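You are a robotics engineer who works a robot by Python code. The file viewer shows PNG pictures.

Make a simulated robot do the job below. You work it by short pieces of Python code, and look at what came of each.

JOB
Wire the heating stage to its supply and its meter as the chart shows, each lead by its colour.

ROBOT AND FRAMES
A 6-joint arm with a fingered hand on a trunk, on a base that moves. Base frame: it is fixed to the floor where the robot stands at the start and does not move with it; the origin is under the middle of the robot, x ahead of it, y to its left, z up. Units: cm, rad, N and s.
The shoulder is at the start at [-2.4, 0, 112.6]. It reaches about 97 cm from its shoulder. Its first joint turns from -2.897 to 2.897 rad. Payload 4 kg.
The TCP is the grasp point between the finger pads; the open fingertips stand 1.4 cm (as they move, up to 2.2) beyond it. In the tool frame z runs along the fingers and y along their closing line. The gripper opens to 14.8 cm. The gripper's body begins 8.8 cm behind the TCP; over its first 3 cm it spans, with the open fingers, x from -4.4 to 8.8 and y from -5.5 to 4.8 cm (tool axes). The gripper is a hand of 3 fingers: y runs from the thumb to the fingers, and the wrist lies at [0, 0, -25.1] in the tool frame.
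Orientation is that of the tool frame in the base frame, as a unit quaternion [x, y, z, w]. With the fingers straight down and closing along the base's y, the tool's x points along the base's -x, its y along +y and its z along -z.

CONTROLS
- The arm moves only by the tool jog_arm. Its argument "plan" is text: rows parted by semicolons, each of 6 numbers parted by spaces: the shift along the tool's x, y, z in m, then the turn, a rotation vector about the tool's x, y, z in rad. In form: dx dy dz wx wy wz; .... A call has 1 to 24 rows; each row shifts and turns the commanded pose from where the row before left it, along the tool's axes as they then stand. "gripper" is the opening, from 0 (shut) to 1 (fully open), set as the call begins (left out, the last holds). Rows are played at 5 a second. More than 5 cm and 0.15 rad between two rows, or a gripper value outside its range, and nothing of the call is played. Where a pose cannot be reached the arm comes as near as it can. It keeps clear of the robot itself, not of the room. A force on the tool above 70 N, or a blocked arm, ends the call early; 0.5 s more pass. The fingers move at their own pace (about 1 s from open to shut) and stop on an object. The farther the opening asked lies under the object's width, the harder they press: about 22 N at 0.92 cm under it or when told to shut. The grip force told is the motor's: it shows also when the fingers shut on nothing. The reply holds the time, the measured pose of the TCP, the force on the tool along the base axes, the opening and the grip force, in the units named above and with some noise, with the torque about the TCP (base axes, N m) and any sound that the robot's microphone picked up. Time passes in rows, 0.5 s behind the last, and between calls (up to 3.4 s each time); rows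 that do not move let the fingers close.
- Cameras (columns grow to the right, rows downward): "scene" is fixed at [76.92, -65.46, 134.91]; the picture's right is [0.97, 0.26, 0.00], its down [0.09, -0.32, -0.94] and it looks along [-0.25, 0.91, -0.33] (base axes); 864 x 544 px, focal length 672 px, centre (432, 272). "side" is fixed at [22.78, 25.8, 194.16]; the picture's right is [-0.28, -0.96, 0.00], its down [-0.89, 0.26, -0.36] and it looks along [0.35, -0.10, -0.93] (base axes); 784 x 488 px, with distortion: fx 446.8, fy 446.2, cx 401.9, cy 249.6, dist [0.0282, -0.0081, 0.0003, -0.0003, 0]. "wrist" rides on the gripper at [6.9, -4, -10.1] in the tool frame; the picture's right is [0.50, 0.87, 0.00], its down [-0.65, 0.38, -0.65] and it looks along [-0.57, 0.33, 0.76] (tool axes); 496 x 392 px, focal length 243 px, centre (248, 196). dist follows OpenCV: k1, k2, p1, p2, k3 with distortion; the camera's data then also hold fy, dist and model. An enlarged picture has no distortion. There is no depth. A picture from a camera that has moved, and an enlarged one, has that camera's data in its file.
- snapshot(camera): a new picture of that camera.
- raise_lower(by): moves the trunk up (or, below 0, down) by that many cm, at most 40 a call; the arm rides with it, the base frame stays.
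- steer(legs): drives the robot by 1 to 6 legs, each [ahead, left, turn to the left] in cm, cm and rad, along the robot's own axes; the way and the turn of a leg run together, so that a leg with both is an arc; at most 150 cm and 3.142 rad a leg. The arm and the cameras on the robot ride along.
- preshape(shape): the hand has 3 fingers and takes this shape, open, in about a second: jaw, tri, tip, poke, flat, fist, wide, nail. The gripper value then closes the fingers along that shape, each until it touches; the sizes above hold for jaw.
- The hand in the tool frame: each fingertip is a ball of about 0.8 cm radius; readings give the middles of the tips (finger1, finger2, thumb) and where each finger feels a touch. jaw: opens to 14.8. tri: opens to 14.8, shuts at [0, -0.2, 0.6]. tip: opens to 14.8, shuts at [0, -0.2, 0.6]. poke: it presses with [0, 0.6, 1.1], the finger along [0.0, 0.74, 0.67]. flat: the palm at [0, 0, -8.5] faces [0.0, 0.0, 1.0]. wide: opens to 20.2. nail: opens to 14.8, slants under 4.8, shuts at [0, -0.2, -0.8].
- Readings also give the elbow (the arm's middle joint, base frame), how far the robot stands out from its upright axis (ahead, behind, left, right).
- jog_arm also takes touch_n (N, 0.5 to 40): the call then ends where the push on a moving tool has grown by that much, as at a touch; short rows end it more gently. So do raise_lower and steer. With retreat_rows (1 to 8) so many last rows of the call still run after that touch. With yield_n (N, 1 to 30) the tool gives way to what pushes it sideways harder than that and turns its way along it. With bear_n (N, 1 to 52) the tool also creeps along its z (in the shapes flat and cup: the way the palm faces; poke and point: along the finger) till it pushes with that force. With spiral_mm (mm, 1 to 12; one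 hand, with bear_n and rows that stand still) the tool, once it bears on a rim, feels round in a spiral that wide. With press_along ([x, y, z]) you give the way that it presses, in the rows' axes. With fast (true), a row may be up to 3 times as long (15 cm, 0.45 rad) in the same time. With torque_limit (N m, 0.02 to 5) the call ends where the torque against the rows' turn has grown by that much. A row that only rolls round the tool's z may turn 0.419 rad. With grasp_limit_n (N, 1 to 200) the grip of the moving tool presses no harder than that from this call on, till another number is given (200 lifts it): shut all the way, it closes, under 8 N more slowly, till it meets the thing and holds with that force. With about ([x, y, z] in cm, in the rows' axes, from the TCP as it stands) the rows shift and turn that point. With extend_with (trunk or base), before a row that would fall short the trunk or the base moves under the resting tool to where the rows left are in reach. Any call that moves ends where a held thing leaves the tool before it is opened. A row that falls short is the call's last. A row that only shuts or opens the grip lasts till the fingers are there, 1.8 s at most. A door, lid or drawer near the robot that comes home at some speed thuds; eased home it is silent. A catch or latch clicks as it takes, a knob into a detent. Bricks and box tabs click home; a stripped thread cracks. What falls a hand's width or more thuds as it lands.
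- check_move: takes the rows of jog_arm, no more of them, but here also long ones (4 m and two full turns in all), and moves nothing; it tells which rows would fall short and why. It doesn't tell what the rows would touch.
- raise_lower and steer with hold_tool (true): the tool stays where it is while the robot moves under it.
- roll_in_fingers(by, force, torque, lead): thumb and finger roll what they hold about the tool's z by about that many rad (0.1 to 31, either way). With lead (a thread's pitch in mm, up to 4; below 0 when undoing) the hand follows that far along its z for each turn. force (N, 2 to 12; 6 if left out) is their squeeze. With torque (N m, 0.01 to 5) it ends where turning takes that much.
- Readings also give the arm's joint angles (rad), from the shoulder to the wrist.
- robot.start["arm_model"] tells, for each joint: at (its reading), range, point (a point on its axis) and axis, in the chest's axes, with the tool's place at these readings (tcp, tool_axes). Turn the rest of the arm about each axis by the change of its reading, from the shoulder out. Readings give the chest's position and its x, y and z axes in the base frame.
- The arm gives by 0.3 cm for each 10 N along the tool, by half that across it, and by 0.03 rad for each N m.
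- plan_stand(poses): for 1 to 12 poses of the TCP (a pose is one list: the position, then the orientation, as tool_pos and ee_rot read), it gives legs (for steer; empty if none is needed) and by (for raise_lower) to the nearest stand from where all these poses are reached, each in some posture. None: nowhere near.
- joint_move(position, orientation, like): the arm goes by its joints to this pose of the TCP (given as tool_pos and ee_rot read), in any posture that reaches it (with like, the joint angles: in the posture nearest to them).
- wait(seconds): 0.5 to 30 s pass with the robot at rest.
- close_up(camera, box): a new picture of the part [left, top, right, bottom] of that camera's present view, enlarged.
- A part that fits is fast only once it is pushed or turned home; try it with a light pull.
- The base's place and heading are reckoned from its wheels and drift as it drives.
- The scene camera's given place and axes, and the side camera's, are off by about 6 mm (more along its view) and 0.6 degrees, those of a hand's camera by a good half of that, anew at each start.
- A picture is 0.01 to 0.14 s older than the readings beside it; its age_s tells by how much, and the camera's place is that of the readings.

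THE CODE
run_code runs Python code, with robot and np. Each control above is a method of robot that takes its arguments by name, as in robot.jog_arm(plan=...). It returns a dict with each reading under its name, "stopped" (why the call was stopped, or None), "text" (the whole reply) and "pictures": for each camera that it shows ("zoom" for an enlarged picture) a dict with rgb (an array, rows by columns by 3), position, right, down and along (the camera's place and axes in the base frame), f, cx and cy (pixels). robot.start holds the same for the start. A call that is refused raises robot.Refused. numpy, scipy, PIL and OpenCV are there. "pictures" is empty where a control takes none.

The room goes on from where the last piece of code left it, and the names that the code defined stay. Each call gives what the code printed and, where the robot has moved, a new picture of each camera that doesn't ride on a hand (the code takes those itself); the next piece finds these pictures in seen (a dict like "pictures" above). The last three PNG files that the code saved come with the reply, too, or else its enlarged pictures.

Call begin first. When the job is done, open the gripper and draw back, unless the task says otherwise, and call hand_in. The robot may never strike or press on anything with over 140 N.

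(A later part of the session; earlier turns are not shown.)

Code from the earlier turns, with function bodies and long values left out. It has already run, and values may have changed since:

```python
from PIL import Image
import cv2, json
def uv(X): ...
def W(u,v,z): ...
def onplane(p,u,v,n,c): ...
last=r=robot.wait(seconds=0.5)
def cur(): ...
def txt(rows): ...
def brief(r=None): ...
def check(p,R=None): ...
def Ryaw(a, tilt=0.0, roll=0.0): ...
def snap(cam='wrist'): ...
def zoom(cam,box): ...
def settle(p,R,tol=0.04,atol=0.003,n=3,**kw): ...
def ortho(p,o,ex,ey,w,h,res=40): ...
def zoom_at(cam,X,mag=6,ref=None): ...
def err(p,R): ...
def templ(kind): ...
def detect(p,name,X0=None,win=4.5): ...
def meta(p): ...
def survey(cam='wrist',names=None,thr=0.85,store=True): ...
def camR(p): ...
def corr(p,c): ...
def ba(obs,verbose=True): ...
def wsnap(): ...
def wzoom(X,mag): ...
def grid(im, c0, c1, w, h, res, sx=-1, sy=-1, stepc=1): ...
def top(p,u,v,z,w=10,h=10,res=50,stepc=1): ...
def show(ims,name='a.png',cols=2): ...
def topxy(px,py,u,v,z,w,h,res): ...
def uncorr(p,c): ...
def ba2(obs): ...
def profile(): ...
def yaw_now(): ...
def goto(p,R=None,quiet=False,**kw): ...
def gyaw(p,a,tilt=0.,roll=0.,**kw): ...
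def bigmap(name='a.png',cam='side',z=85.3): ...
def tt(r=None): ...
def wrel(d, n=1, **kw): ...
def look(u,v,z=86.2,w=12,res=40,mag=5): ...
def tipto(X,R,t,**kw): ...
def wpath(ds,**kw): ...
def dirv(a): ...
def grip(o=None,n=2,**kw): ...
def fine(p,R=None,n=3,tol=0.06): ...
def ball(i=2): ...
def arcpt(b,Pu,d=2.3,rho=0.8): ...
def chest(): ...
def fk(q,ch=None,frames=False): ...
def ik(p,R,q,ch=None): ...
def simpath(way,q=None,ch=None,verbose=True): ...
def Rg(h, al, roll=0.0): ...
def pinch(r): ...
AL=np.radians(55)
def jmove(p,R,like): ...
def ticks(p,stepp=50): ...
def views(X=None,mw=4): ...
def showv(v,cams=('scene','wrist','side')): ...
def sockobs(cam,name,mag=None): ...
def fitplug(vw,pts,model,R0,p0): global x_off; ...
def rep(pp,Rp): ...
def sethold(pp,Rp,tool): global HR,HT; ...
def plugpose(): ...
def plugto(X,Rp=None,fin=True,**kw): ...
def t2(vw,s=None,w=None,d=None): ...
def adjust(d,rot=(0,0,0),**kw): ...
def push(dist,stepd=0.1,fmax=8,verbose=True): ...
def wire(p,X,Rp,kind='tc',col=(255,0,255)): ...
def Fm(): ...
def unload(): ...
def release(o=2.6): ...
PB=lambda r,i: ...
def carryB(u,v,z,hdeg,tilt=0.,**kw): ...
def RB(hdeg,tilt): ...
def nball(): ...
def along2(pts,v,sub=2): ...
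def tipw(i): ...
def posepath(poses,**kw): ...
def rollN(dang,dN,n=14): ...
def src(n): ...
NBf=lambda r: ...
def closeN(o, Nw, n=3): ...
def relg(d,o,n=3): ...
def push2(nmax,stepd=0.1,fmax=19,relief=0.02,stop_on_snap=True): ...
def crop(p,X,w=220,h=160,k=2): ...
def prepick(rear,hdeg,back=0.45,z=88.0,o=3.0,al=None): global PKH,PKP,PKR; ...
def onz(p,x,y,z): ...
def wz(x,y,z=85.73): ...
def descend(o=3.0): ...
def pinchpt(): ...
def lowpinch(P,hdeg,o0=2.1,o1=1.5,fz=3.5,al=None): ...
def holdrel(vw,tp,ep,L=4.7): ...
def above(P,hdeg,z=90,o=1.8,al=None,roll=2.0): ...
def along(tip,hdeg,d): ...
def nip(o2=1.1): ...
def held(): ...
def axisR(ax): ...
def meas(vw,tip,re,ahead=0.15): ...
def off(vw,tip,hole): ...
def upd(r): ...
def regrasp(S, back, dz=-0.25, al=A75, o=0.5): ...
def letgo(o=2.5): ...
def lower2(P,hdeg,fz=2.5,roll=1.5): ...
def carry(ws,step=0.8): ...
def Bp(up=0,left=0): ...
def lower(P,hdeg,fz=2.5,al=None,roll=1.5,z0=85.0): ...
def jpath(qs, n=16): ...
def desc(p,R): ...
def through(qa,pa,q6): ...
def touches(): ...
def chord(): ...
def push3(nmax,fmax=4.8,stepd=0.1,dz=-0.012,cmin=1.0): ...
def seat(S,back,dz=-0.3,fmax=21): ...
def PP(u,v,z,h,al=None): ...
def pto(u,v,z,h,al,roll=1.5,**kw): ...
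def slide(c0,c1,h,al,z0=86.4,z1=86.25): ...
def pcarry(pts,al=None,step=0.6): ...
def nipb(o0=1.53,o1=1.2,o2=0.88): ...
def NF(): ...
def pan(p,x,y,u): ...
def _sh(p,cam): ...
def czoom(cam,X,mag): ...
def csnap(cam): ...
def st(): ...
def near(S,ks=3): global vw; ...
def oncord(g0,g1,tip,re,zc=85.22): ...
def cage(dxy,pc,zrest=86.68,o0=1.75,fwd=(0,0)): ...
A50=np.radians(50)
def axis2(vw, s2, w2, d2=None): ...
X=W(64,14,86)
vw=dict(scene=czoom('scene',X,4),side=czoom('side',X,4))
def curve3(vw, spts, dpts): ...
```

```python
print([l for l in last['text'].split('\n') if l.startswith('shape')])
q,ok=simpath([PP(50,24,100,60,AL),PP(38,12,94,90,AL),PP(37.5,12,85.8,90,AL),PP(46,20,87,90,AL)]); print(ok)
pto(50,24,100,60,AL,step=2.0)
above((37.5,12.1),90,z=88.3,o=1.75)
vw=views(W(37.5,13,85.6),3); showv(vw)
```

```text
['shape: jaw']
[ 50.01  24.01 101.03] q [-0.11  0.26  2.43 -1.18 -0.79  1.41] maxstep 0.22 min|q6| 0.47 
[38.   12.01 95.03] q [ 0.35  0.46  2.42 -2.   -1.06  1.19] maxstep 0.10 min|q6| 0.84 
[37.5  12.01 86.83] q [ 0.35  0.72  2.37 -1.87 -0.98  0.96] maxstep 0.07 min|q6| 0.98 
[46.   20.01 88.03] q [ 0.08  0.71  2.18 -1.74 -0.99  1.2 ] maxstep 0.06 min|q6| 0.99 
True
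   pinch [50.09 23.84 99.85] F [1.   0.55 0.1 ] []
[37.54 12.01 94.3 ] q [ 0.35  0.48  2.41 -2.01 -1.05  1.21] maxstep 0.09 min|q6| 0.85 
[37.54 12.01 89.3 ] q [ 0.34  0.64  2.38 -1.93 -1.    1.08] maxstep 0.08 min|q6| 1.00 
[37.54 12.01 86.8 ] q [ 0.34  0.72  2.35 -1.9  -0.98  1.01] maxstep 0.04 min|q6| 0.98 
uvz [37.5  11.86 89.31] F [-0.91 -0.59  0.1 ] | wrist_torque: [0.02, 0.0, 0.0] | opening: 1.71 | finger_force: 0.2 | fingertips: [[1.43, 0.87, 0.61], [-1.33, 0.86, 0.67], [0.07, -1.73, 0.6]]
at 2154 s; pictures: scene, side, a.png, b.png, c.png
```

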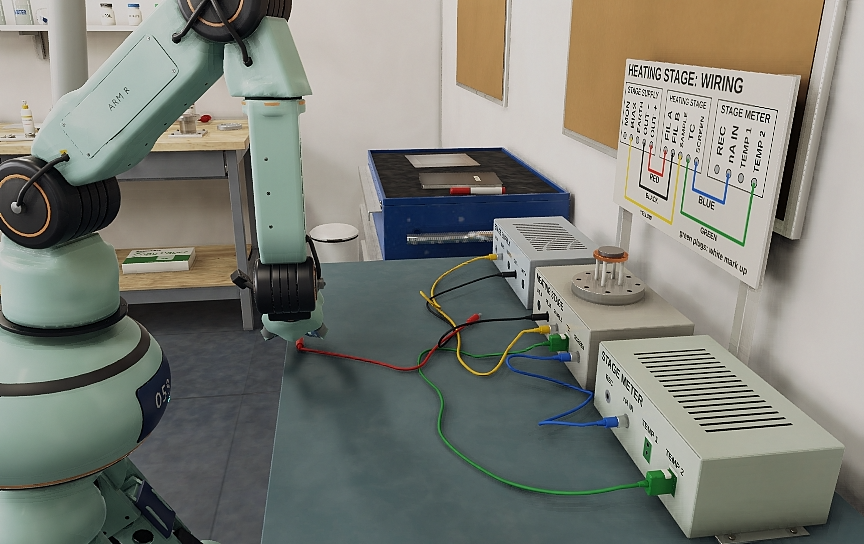

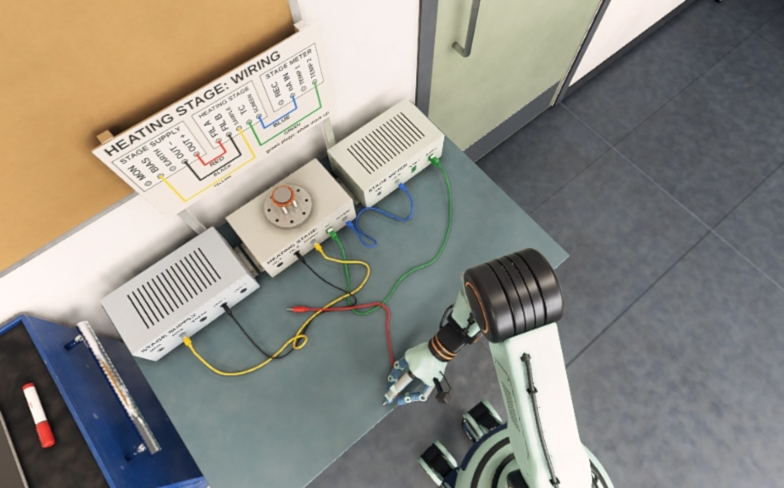

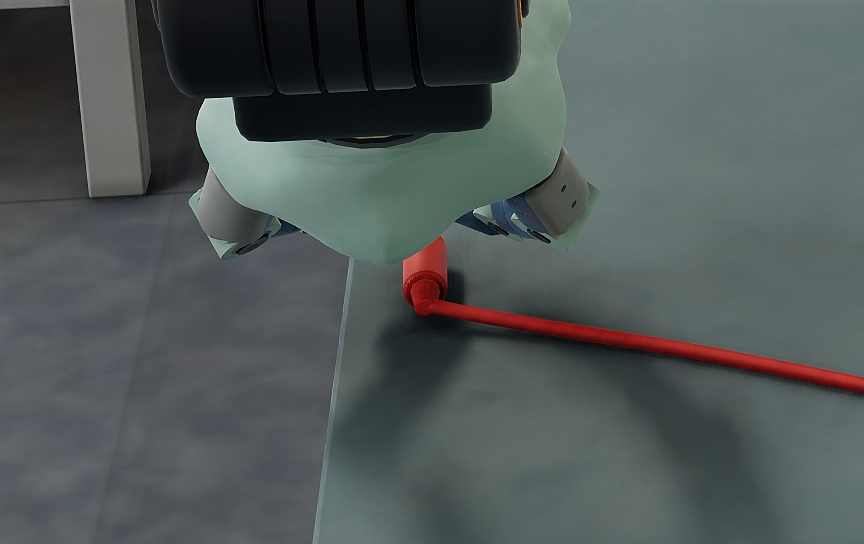

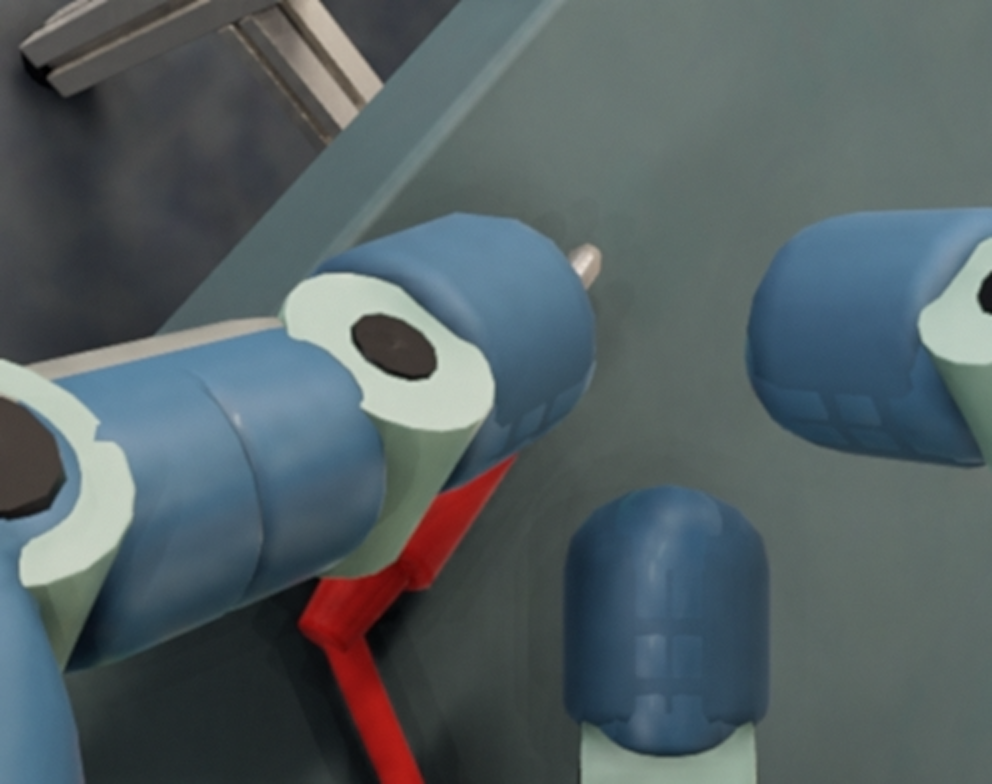

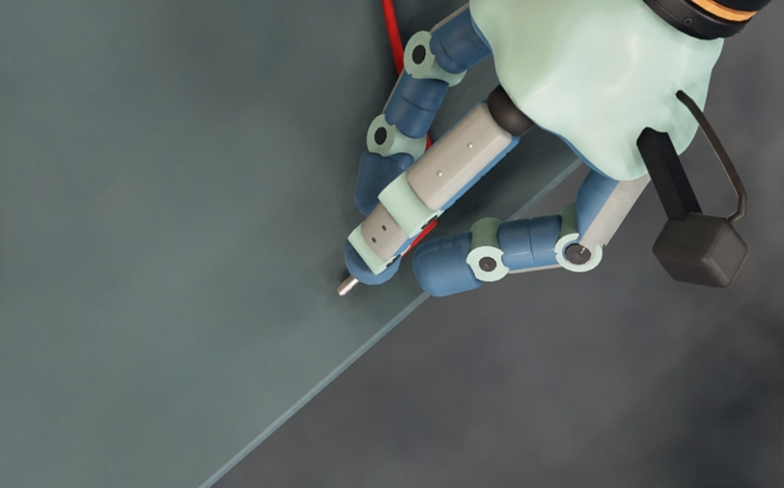

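```python
tp=wz(586,260,85.6); rp=wz(324,632,85.6); hd=float(np.degrees(np.arctan2(*(tp-rp)[[1,0]]))); P=along(tp,hd,3.3); print(tp,rp,np.linalg.norm(tp-rp),hd,P)
def down(P,hd,al,fz=3.0,roll=1.5,zmin=85.68):
    pto(P[0],P[1],87.0,hd,al,roll=roll,step=0.3,astep=0.04,touch_n=3)
    fine(W(P[0],P[1],86.85)-cur()[1]@pinchpt(),n=2,tol=0.08)
    pto(P[0],P[1],86.1,hd,al,roll=roll,step=0.13,astep=0.03,touch_n=3)
    for i in range(9):
        F=Fm(); z=(tipw(1)[2]+tipw(2)[2])/2; print(F,round(z,2),[l for l in last['text'].split('\n') if l.startswith('touch')])
        if F[2]>fz or z<zmin: break
        wrel((0,0,-0.09),2)
    print([tipw(i) for i in range(3)])
down(P,hd,A50)
vw=views(); showv(vw,('wrist','scene'))
```

```text
[37.38 15.01 85.6 ] [37.61  9.71 85.6 ] 5.309359263014929 92.5107730169471 [37.52 11.72]
   pinch [37.42 11.86 86.91] F [-0.03  0.45  0.2 ] []
   pinch [37.58 11.88 86.2 ] F [-0.07  0.35 -0.3 ] []
[-0.    0.02  0.  ] 86.23 []
[ 0.12 -0.16  0.  ] 86.17 []
[0.23 0.52 1.05] 85.96 ['touch: [-, [-2.09, 0.72, 1.14], [-0.53, -1.83, 1.43]]']
[0.26 0.13 0.25] 85.87 ['touch: [-, -, [-0.49, -1.81, 1.48]]']
[-0.19 -0.39  3.15] 85.93 ['touch: [-, [-2.14, 0.74, 1.09], [-0.48, -1.72, 1.52]]']
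[array([37.47, 13.37, 87.78]), array([38.9 , 11.85, 85.91]), array([36.02, 11.68, 85.95])]
at 2164 s; pictures: scene, side, a.png, b.png
```

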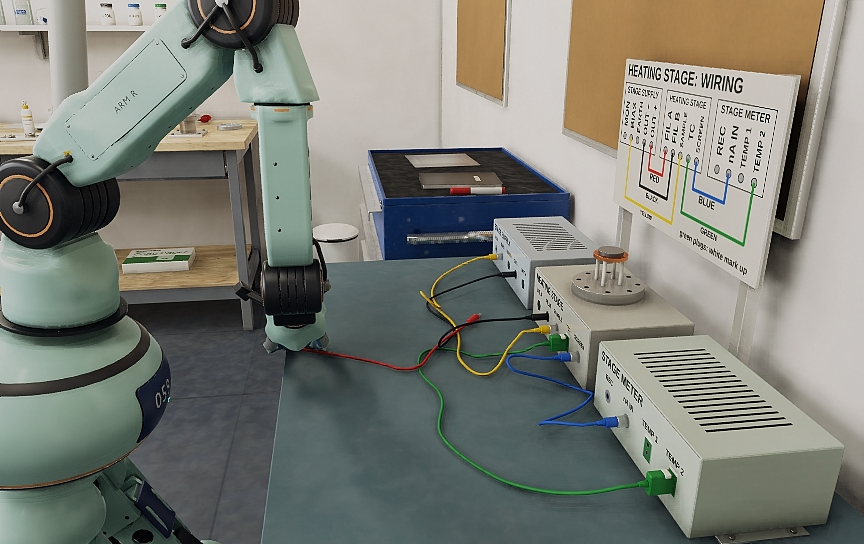

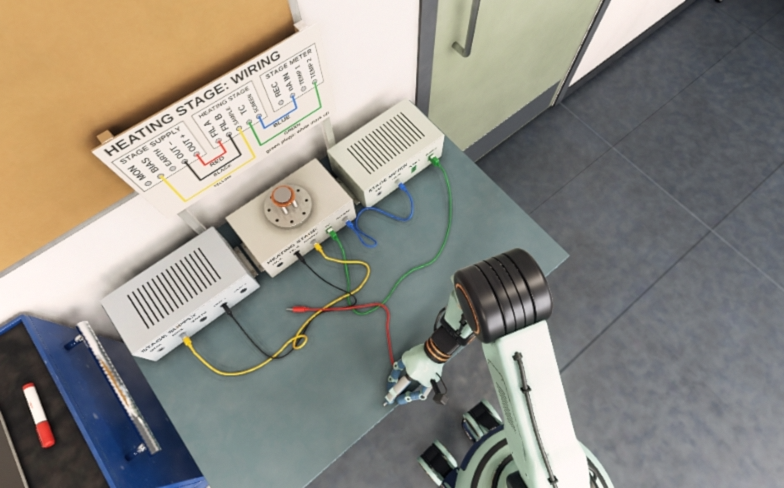

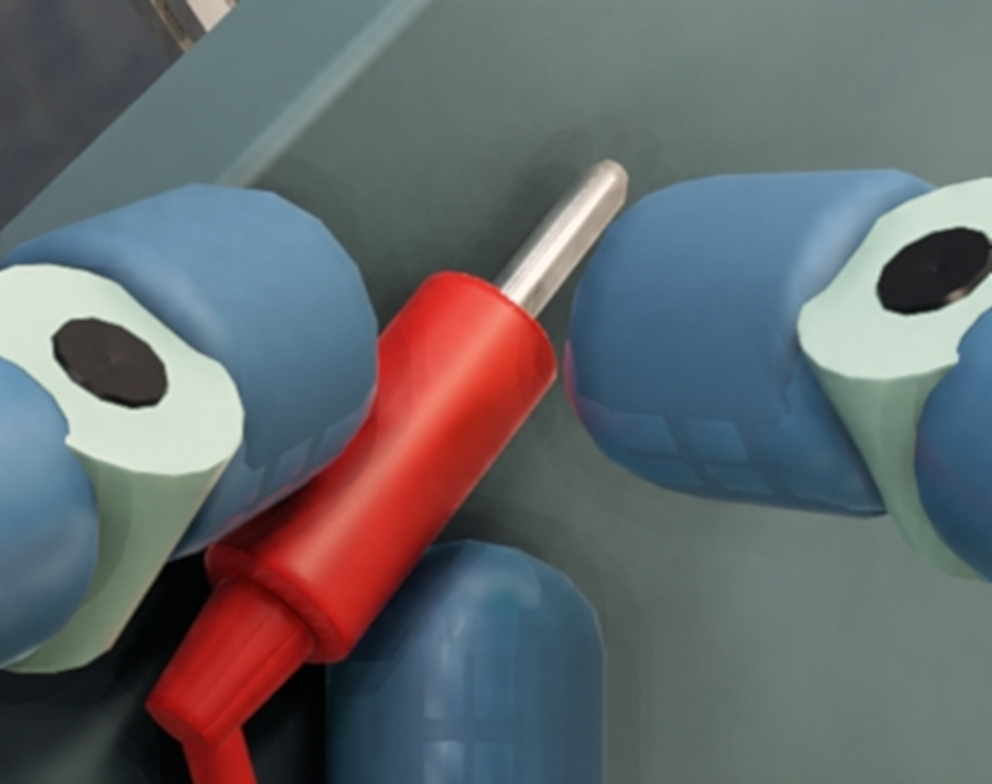

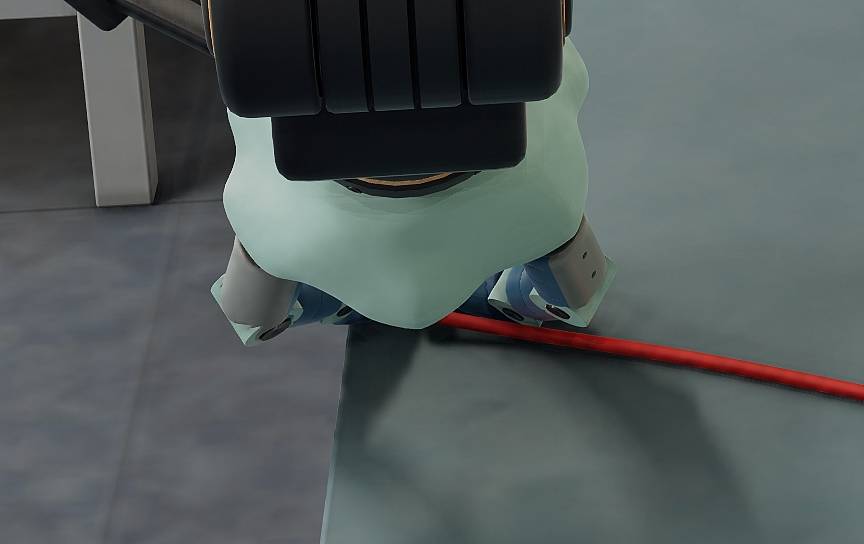

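```python
def wedge():
    t=touches(); ft=np.array(last['fingertips']); R=cur()[1]; dn=R.T@W(0,0,-1); out=[]
    for i in (1,2):
        if t[i]:
            d=np.array(t[i])-ft[i]; out.append(round(float(np.degrees(np.arcsin(d@dn/np.linalg.norm(d))))))
        else: out.append(None)
    return out
relg((0,0,-0.14),1.38,3); st(); print(wedge())
wrel((0.1,0,0.45),4); st(); print(wedge())
grip(1.05,3); st(); print(wedge())
ok=pcarry([(41,15.5,86.5,96)],al=A50,step=0.4); st(); print(wedge())
vw=views(); showv(vw,('wrist',)); bigmap('c.png')
```

```text
uvz [37.53 11.72 86.8 ] F [-0.43 -0.25  1.5 ] | wrist_torque: [-0.01, 0.01, 0.0] | opening: 1.34 | finger_force: 1.3 | fingertips: [[1.12, 0.65, 0.45], [-1.26, 0.76, 0.51], [0.0, -1.27, 0.55]] | touch: [-, [-0.94, 0.19, 0.66], [-0.4, -0.96, 0.81]]
    [array([37.5, 12.9, 87.5]), array([38.8 , 11.71, 85.89]), array([36.41, 11.68, 85.99])]
chord 1.28 NF 2.39 ff 1.3 f1 [1.12, 0.65, 0.45] ['touch: [-, [-0.94, 0.19, 0.66], [-0.4, -0.96, 0.81]]']
[7, 35]
chord 1.08 NF 2.28 ff 2.8 f1 [1.18, 0.75, 0.54] ['touch: [-, [-1.14, 0.08, 0.73], [-0.5, -0.78, 0.6]]']
[32, 16]
chord 1.04 NF 2.26 ff 2.5 f1 [0.88, 0.53, 0.38] ['touch: [-, [-0.98, 0.05, 0.76], [-0.41, -0.82, 0.7]]']
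[31, 20]
uvz [40.98 15.42 87.01] F [ 0.51 -0.33 -0.5 ] | wrist_torque: [-0.01, -0.02, 0.02] | opening: 1.25 | finger_force: 2.7 | fingertips: [[0.88, 0.53, 0.38], [-1.06, 0.72, 0.47], [0.0, -1.27, 0.55]] | touch: [-, [-1.02, 0.0, 0.75], [-0.37, -0.92, 0.65]]
chord 1.13 NF 2.26 ff 2.7 f1 [0.88, 0.53, 0.38] ['touch: [-, [-1.02, 0.0, 0.75], [-0.37, -0.92, 0.65]]']
[32, 21]
at 2171 s; pictures: scene, side, a.png, c.png
```

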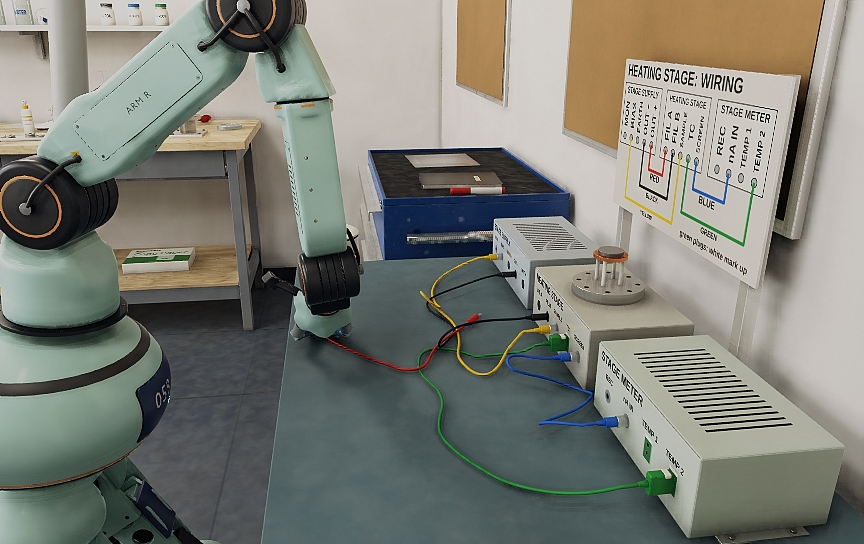

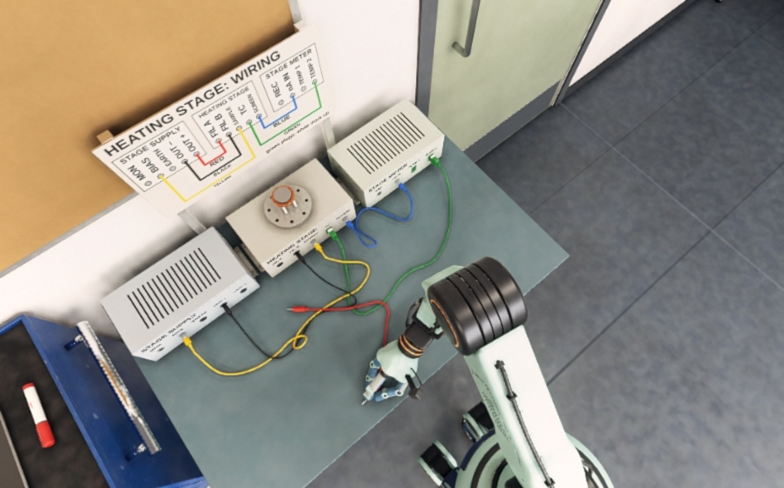

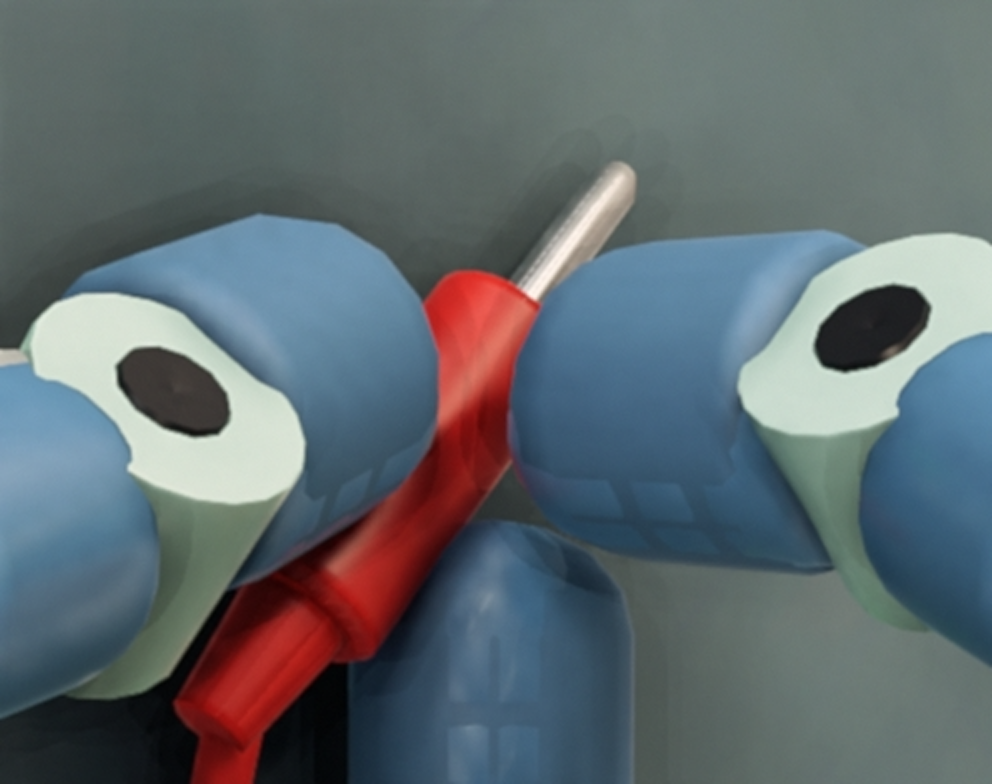

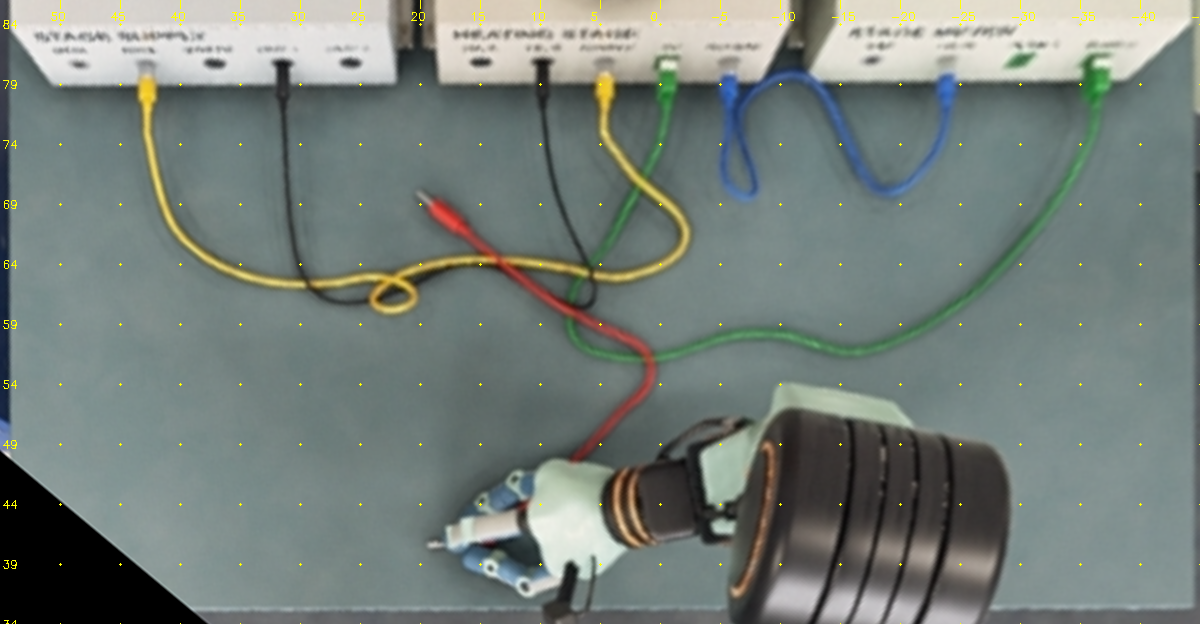

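```python
ok=pcarry([(46,20.3,86.5,96)],al=AL,step=0.4); st(); print(wedge())
for i in range(12):
    wrel((0,0,-0.11),2); F=Fm(); z=(tipw(1)[2]+tipw(2)[2])/2; print(F,round(z,2),wedge(),end=' '); st()
    if F[2]>8 or z<85.72: break
vw=views(); showv(vw,('wrist',))
```

```text
uvz [46.16 20.17 87.49] F [ 0.22 -0.75  0.5 ] | wrist_torque: [-0.01, 0.0, 0.02] | opening: 1.24 | finger_force: 2.8 | fingertips: [[0.88, 0.53, 0.38], [-1.06, 0.72, 0.47], [-0.02, -1.36, 0.62]] | touch: [-, [-0.94, 0.07, 0.68], [-0.47, -0.81, 0.7]]
chord 1.00 NF 2.33 ff 2.8 f1 [0.88, 0.53, 0.38] ['touch: [-, [-0.94, 0.07, 0.68], [-0.47, -0.81, 0.7]]']
[25, 13]
[ 0.03 -0.26  0.04] 86.61 [20, 16] chord 0.97 NF 2.30 ff 3.2 f1 [0.88, 0.53, 0.38] ['touch: [-, [-0.99, 0.08, 0.68], [-0.55, -0.78, 0.74]]']
[ 0.08  0.06 -0.29] 86.47 [26, 27] chord 1.03 NF 2.17 ff 3.2 f1 [0.88, 0.53, 0.38] ['touch: [-, [-1.02, 0.07, 0.75], [-0.51, -0.83, 0.75]]']
[ 0.03 -0.1   0.09] 86.28 [10, 24] chord 0.87 NF 2.23 ff 2.5 f1 [0.88, 0.53, 0.38] ['touch: [-, [-0.98, -0.07, 0.71], [-0.5, -0.79, 0.76]]']
[0.19 0.36 0.09] 86.15 [7, 19] chord 1.00 NF 2.22 ff 2.3 f1 [0.88, 0.53, 0.38] ['touch: [-, [-0.95, 0.07, 0.67], [-0.44, -0.79, 0.71]]']
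[-0.13  0.21  0.33] 86.11 [23, 28] chord 0.97 NF 2.14 ff 3.2 f1 [1.03, 0.51, 0.45] ['touch: [-, [-1.04, 0.04, 0.68], [-0.5, -0.77, 0.73]]']
[ 0.05 -0.06  2.08] 86.04 [24, 26] chord 1.04 NF 2.18 ff 1.5 f1 [0.99, 0.68, 0.56] ['touch: [-, [-1.02, 0.07, 0.73], [-0.5, -0.83, 0.72]]']
[-0.01 -0.61  2.5 ] 86.22 [26, 20] chord 1.03 NF 2.18 ff 4.4 f1 [0.78, 0.47, 0.35] ['touch: [-, [-0.87, 0.08, 0.77], [-0.29, -0.76, 0.63]]']
[0.05 0.1  3.72] 86.17 [27, 23] chord 1.08 NF 2.07 ff 2.7 f1 [0.66, 0.36, 0.31] ['touch: [-, [-0.9, 0.17, 0.71], [-0.31, -0.73, 0.75]]']
[-0.4   0.44  6.84] 85.87 [27, 29] chord 1.24 NF 2.35 ff 1.0 f1 [1.03, 0.64, 0.42] ['touch: [-, [-0.9, 0.32, 0.73], [-0.42, -0.82, 0.83]]']
[-2.87  0.93  9.58] 85.84 [26, 39] chord 1.33 NF 2.35 ff 1.3 f1 [1.03, 0.64, 0.42] ['touch: [-, [-0.91, 0.24, 0.71], [-0.36, -0.96, 0.86]]']
at 2191 s; pictures: scene, side, a.png
```

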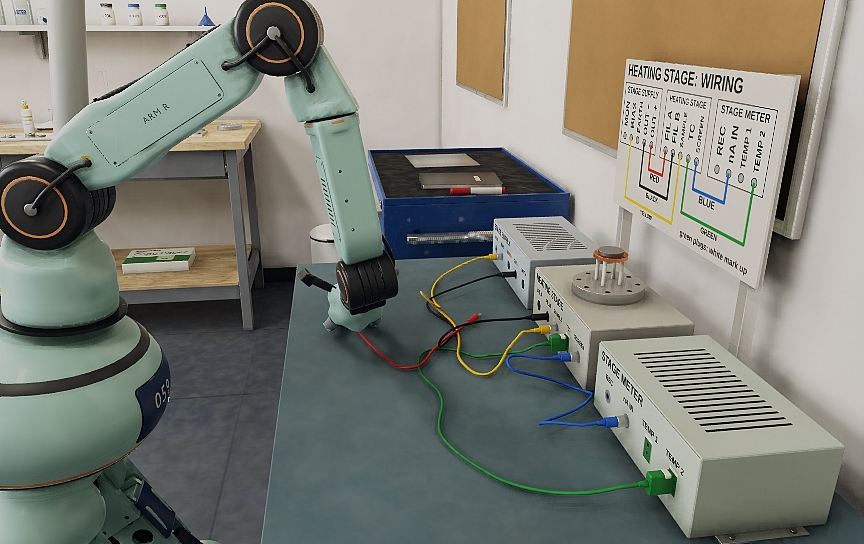

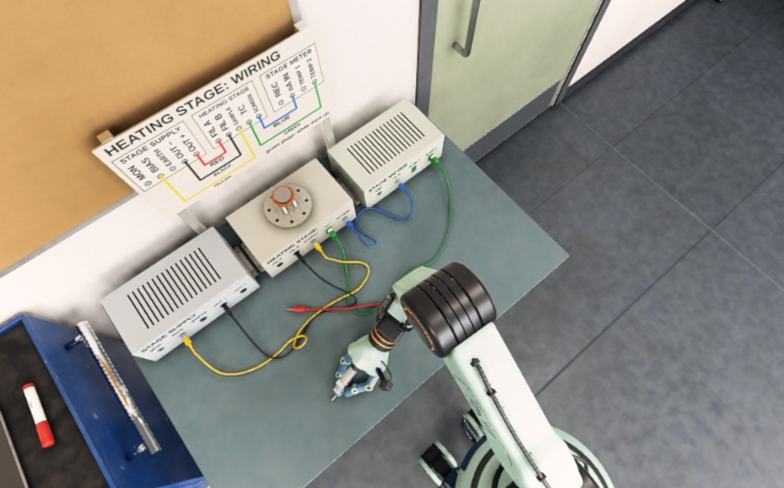

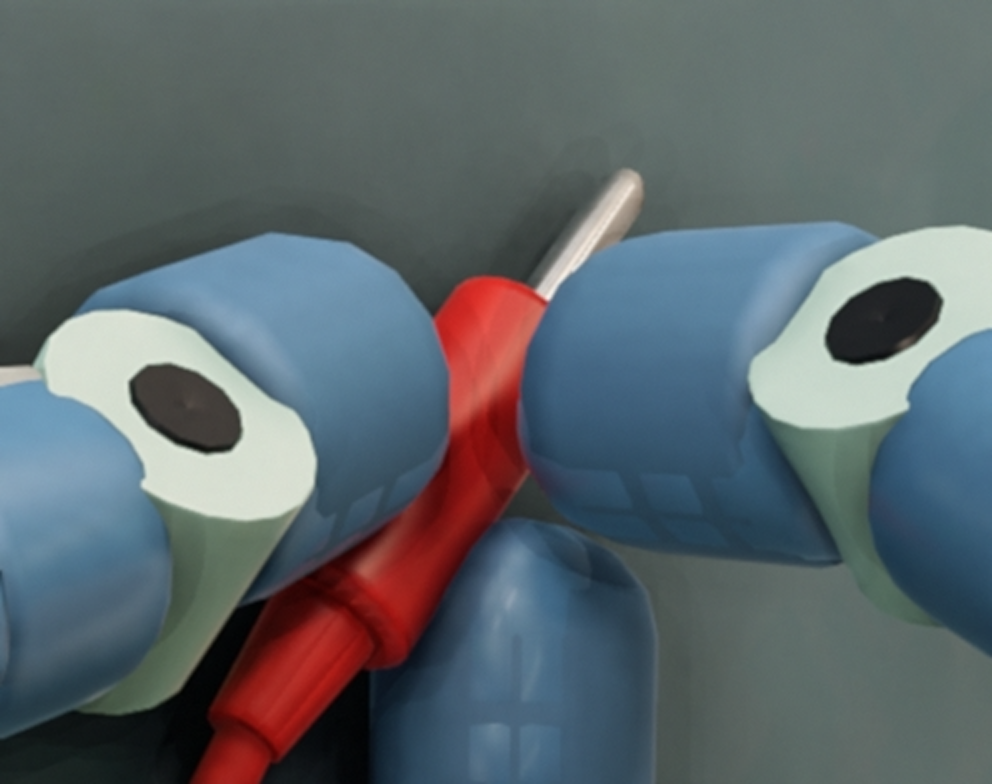

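```python
for i in range(3):
    wrel((0.03,0,0.3),2); F=Fm(); z=(tipw(1)[2]+tipw(2)[2])/2; print(F,round(z,2),wedge(),end=' '); st()
vw=views(); showv(vw,('wrist',))
for i in range(8):
    wrel((0,0,-0.1),2); F=Fm(); z=(tipw(1)[2]+tipw(2)[2])/2; print(F,round(z,2),wedge(),end=' '); st()
    if F[2]>1.0 or z<85.72: break
```

```text
[-0.27  0.23  2.84] 86.02 [21, 14] chord 1.11 NF 2.21 ff 0.4 f1 [1.17, 0.79, 0.56] ['touch: [-, [-0.9, 0.22, 0.64], [-0.48, -0.81, 0.66]]']
[-0.02 -0.11  0.02] 86.21 [8, 19] chord 1.07 NF 2.40 ff 2.2 f1 [0.97, 0.6, 0.43] ['touch: [-, [-0.95, 0.07, 0.65], [-0.42, -0.85, 0.74]]']
[ 0.03  0.01 -0.25] 86.51 [24, 27] chord 0.91 NF 2.40 ff 0.6 f1 [1.19, 0.7, 0.47] ['touch: [-, [-1.09, -0.04, 0.77], [-0.63, -0.83, 0.79]]']
[-0.09  0.12 -0.3 ] 86.46 [24, 34] chord 1.10 NF 2.40 ff 0.2 f1 [1.19, 0.7, 0.47] ['touch: [-, [-1.06, 0.01, 0.81], [-0.55, -0.96, 0.86]]']
[ 0.24 -0.25 -0.41] 86.29 [26, 31] chord 0.94 NF 2.40 ff 0.1 f1 [1.19, 0.7, 0.47] ['touch: [-, [-1.11, -0.07, 0.78], [-0.64, -0.88, 0.83]]']
[-0.08 -0.12  1.29] 86.16 [23, 18] chord 1.02 NF 2.34 ff 0.0 f1 [1.19, 0.7, 0.47] ['touch: [-, [-1.01, 0.06, 0.81], [-0.44, -0.78, 0.77]]']
at 2199 s; pictures: scene, side, a.png
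```

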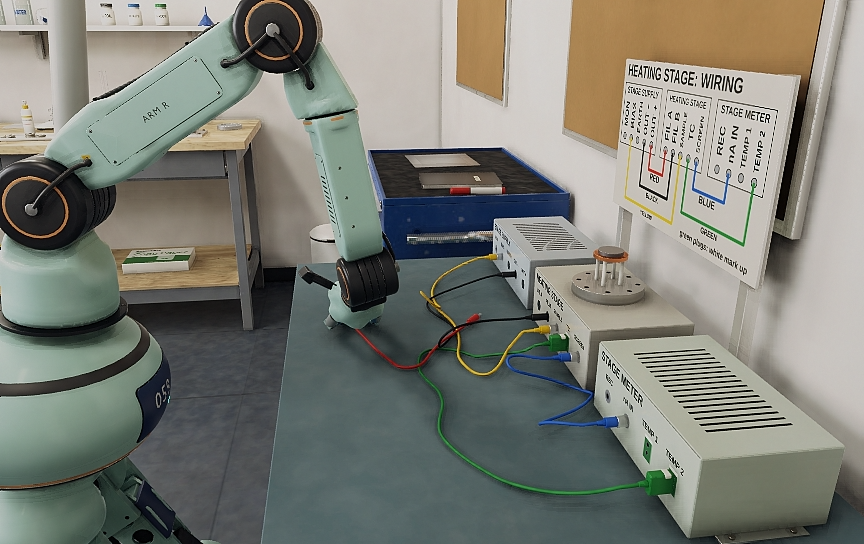

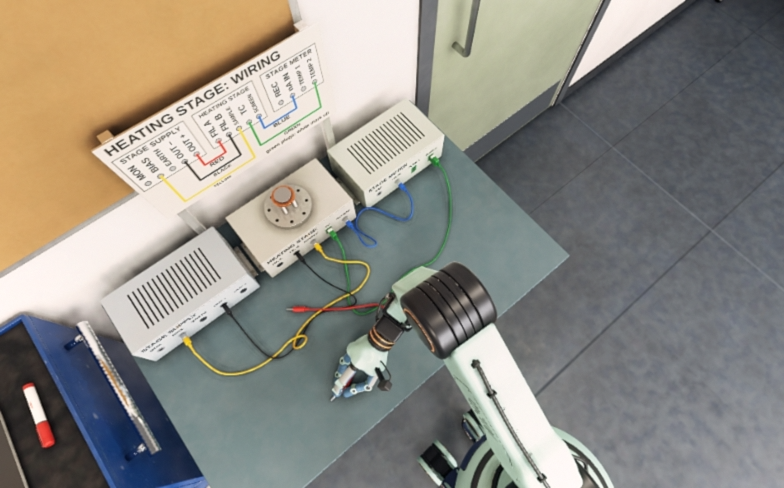

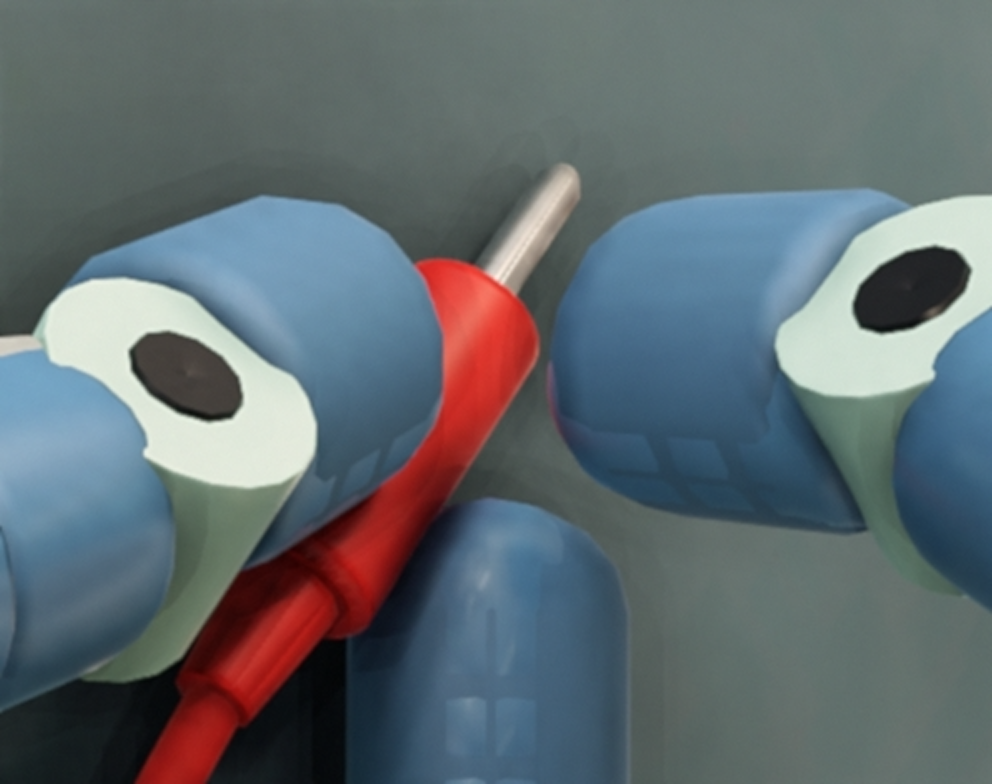

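```python
relg((0,0,-0.05),1.8,3)
vw=views(); showv(vw,('wrist',))
pc=(tipw(1)+tipw(2))/2; print(pc)
```

```text
uvz [46.1  20.13 86.92] F [-0.1   0.26  0.8 ] | wrist_torque: [0.01, 0.0, -0.01] | opening: 1.71 | finger_force: 0.0 | fingertips: [[1.51, 0.81, 0.62], [-1.5, 0.91, 0.64], [-0.03, -1.7, 0.61]] | touch: [-, [-2.16, 0.81, 1.08], [-0.52, -1.99, 1.47]]
    [array([45.9 , 21.61, 87.97]), array([47.6 , 20.34, 85.83]), array([44.63, 19.96, 85.88])]
[46.11 20.15 85.86]
at 2201 s; pictures: scene, side, a.png
```

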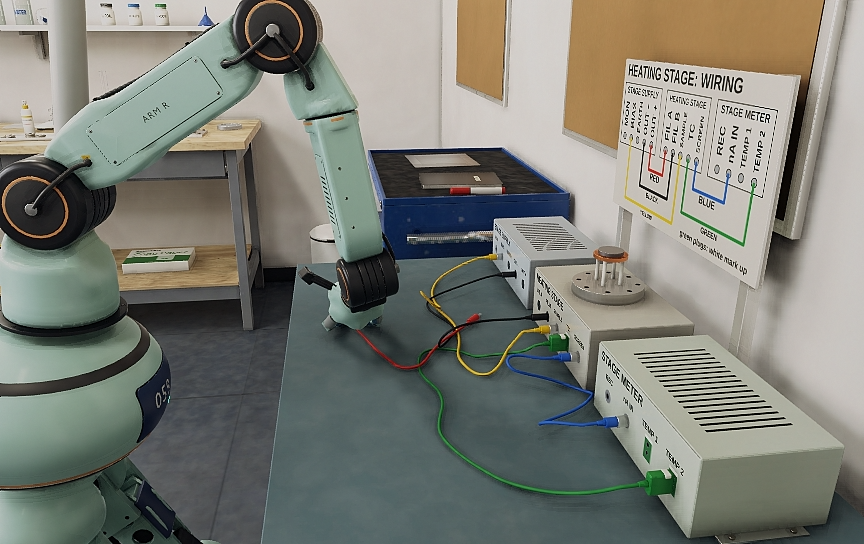

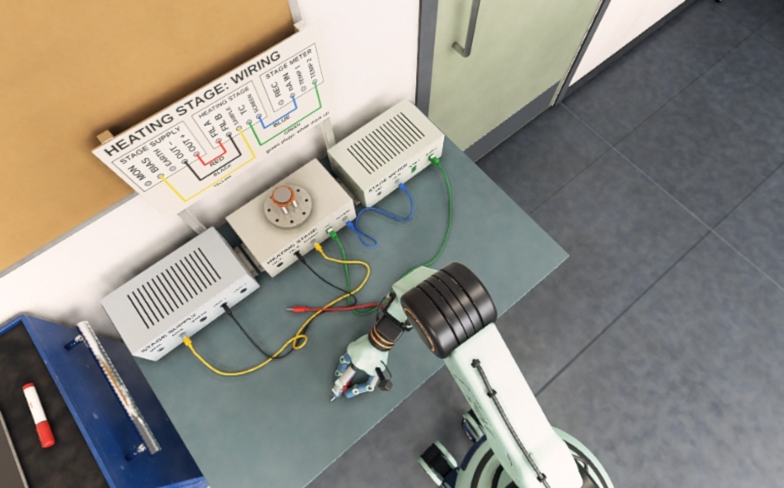

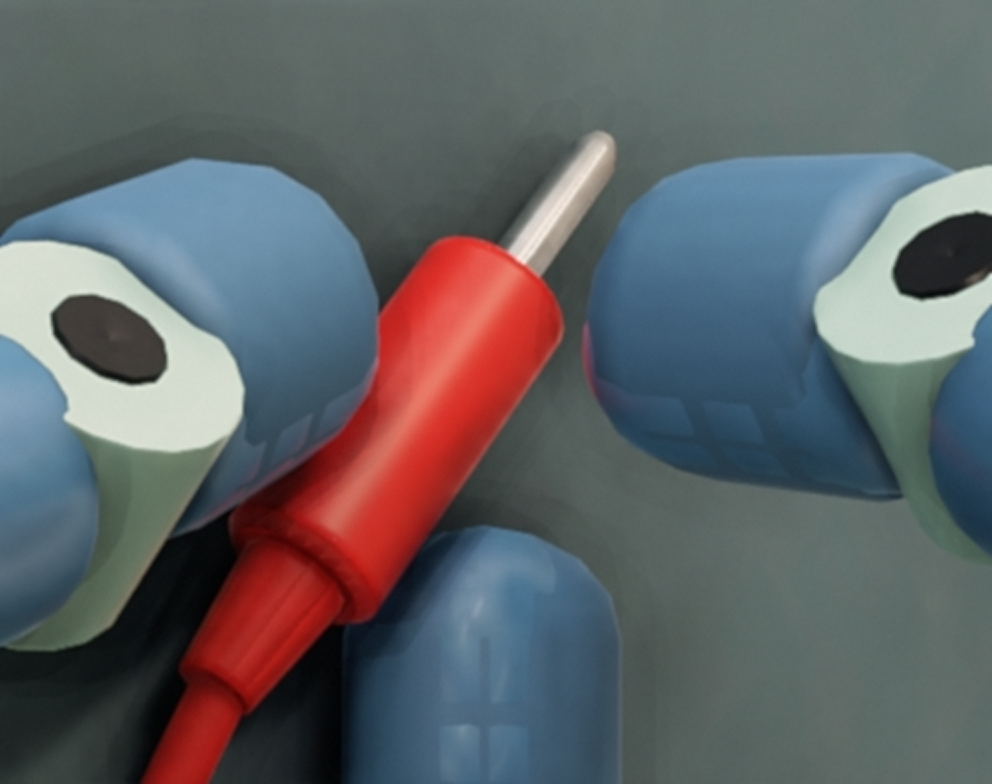

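```python
for i in range(4):
    wrel((0,0,-0.08),2); F=Fm(); print(F)
    if F[2]>4: break
p,R=cur(); row=np.r_[R.T@W(0,0,-0.05)/100,0,0,0]
upd(robot.jog_arm(plan=txt([row]*3+[np.zeros(6)]*3),gripper=0,grasp_limit_n=4)); tt(); st(); print(wedge(),tipw(1),tipw(2))
wrel((0,0,1.0),5); st(); print(wedge())
def watch(n,dt=2.0):
    for i in range(n):
        r=upd(robot.wait(seconds=dt)); print(wedge(),end=' '); st()
        if not held(): break
watch(5)
vw=views(); showv(vw,('wrist',))
```

```text
[-0.78  0.34  2.68]
[-0.01 -0.81  4.18]
uvz [46.06 20.16 86.66] F [-0.65  0.63  4.04] | wrist_torque: [0.0, 0.0, -0.03] | opening: 0.82 | finger_force: 4.2 | fingertips: [[0.46, 0.25, 0.39], [-1.05, 0.83, 0.54], [0.02, -1.15, 0.5]] | touch: [[0.08, 0.17, 0.94], [-0.84, 0.2, 0.68], [-0.45, -0.91, 0.75]]
chord 1.18 NF 2.25 ff 4.2 f1 [0.46, 0.25, 0.39] ['touch: [[0.08, 0.17, 0.94], [-0.84, 0.2, 0.68], [-0.45, -0.91, 0.75]]']
[15, 42] [47.26 20.45 85.92] [45.03 20.14 85.94]
chord 1.37 NF 2.36 ff 2.6 f1 [0.42, 0.28, 0.45] ['touch: [[-0.23, -0.01, 0.83], [-1.03, 0.2, 0.71], [-0.38, -1.01, 0.71]]']
[23, 30]
[24, 25] chord 1.35 NF 2.36 ff 3.3 f1 [0.42, 0.28, 0.45] ['touch: [[-0.19, -0.08, 0.82], [-1.03, 0.26, 0.72], [-0.4, -0.93, 0.71]]']
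[19, 25] chord 1.17 NF 2.36 ff 2.6 f1 [0.46, 0.17, 0.4] ['touch: [[-0.14, -0.18, 0.75], [-0.94, 0.16, 0.77], [-0.44, -0.9, 0.71]]']
[26, 22] chord 1.35 NF 2.36 ff 3.5 f1 [0.46, 0.17, 0.4] ['touch: [-, [-1.02, 0.22, 0.77], [-0.39, -0.96, 0.62]]']
[22, 29] chord 1.26 NF 2.36 ff 3.1 f1 [0.46, 0.17, 0.4] ['touch: [-, [-0.96, 0.21, 0.8], [-0.46, -0.94, 0.74]]']
[25, 19] chord 1.23 NF 2.26 ff 3.3 f1 [0.46, 0.17, 0.4] ['touch: [[0.02, -0.23, 0.76], [-1.03, 0.19, 0.75], [-0.38, -0.85, 0.68]]']
at 2217 s; pictures: scene, side, a.png
```

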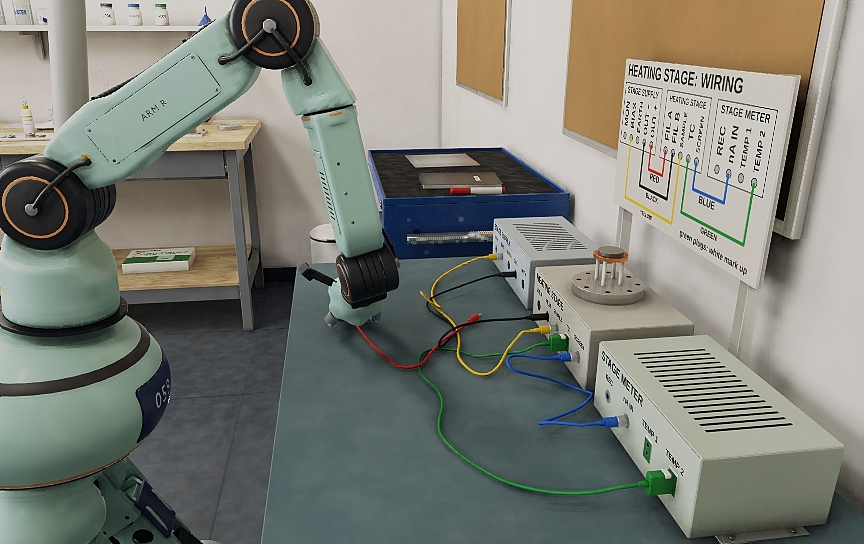

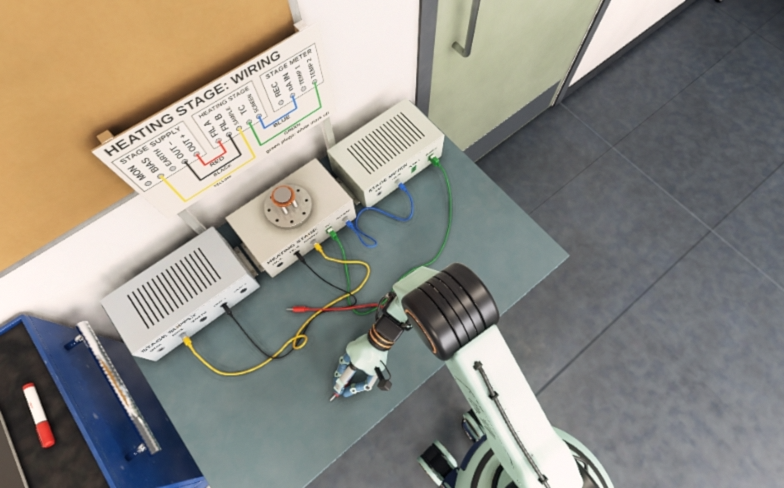

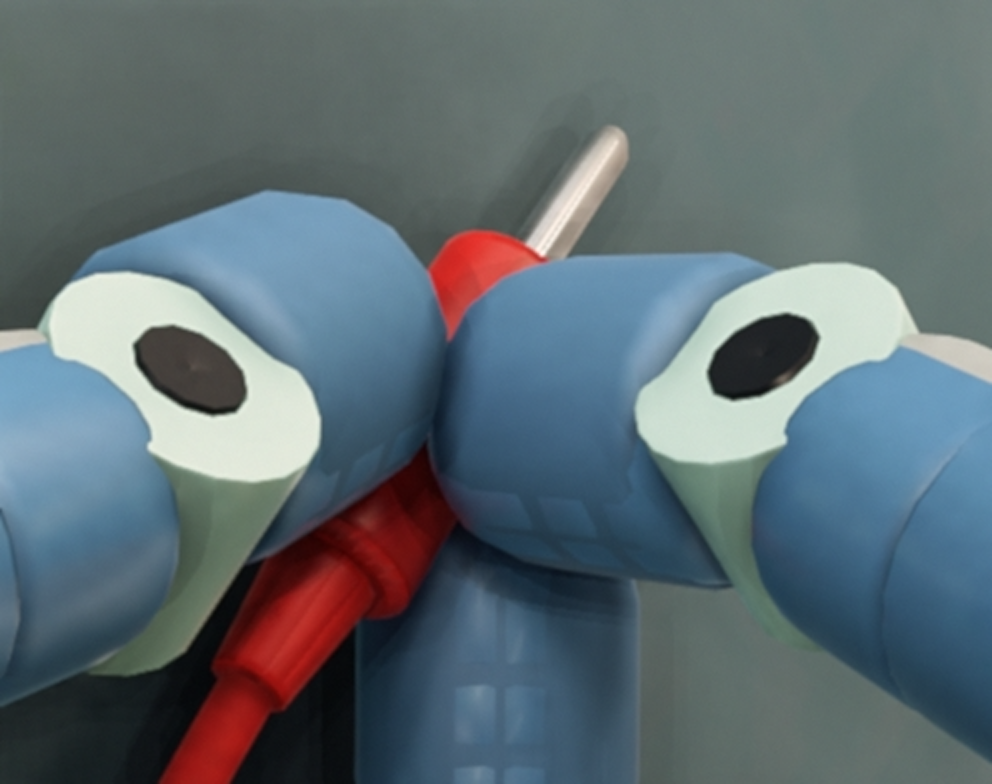

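```python
upd(robot.jog_arm(plan=txt([np.zeros(6)]*3),gripper=0,grasp_limit_n=7)); st()
watch(6,2.5)
vw=views(); showv(vw,('wrist',))
```

```text
chord 1.27 NF 2.26 ff 2.9 f1 [0.46, 0.17, 0.4] ['touch: [[-0.05, -0.18, 0.78], [-0.97, 0.23, 0.75], [-0.46, -0.93, 0.75]]']
[25, 16] chord 1.11 NF 2.26 ff 3.3 f1 [0.46, 0.17, 0.4] ['touch: [[0.01, -0.25, 0.72], [-1.02, 0.16, 0.77], [-0.4, -0.76, 0.71]]']
[13, 22] chord 1.13 NF 2.26 ff 4.6 f1 [0.32, 0.26, 0.41] ['touch: [[-0.14, -0.11, 0.56], [-0.87, 0.19, 0.75], [-0.42, -0.85, 0.7]]']
[19, 20] chord 1.15 NF 2.26 ff 5.2 f1 [0.32, 0.26, 0.41] ['touch: [[-0.13, -0.04, 0.62], [-0.99, 0.17, 0.7], [-0.47, -0.85, 0.62]]']
[25, 17] chord 1.21 NF 2.12 ff 4.3 f1 [0.32, 0.26, 0.41] ['touch: [[-0.17, -0.2, 0.66], [-1.03, 0.18, 0.64], [-0.36, -0.83, 0.69]]']
[10, 13] chord 1.13 NF 2.12 ff 5.0 f1 [0.32, 0.26, 0.41] ['touch: [[-0.17, -0.11, 0.58], [-0.79, 0.22, 0.77], [-0.37, -0.82, 0.63]]']
[17, 13] chord 1.09 NF 2.12 ff 4.5 f1 [0.32, 0.26, 0.41] ['touch: [[-0.1, -0.12, 0.56], [-0.89, 0.18, 0.72], [-0.33, -0.76, 0.73]]']
at 2233 s; pictures: scene, side, a.png
```

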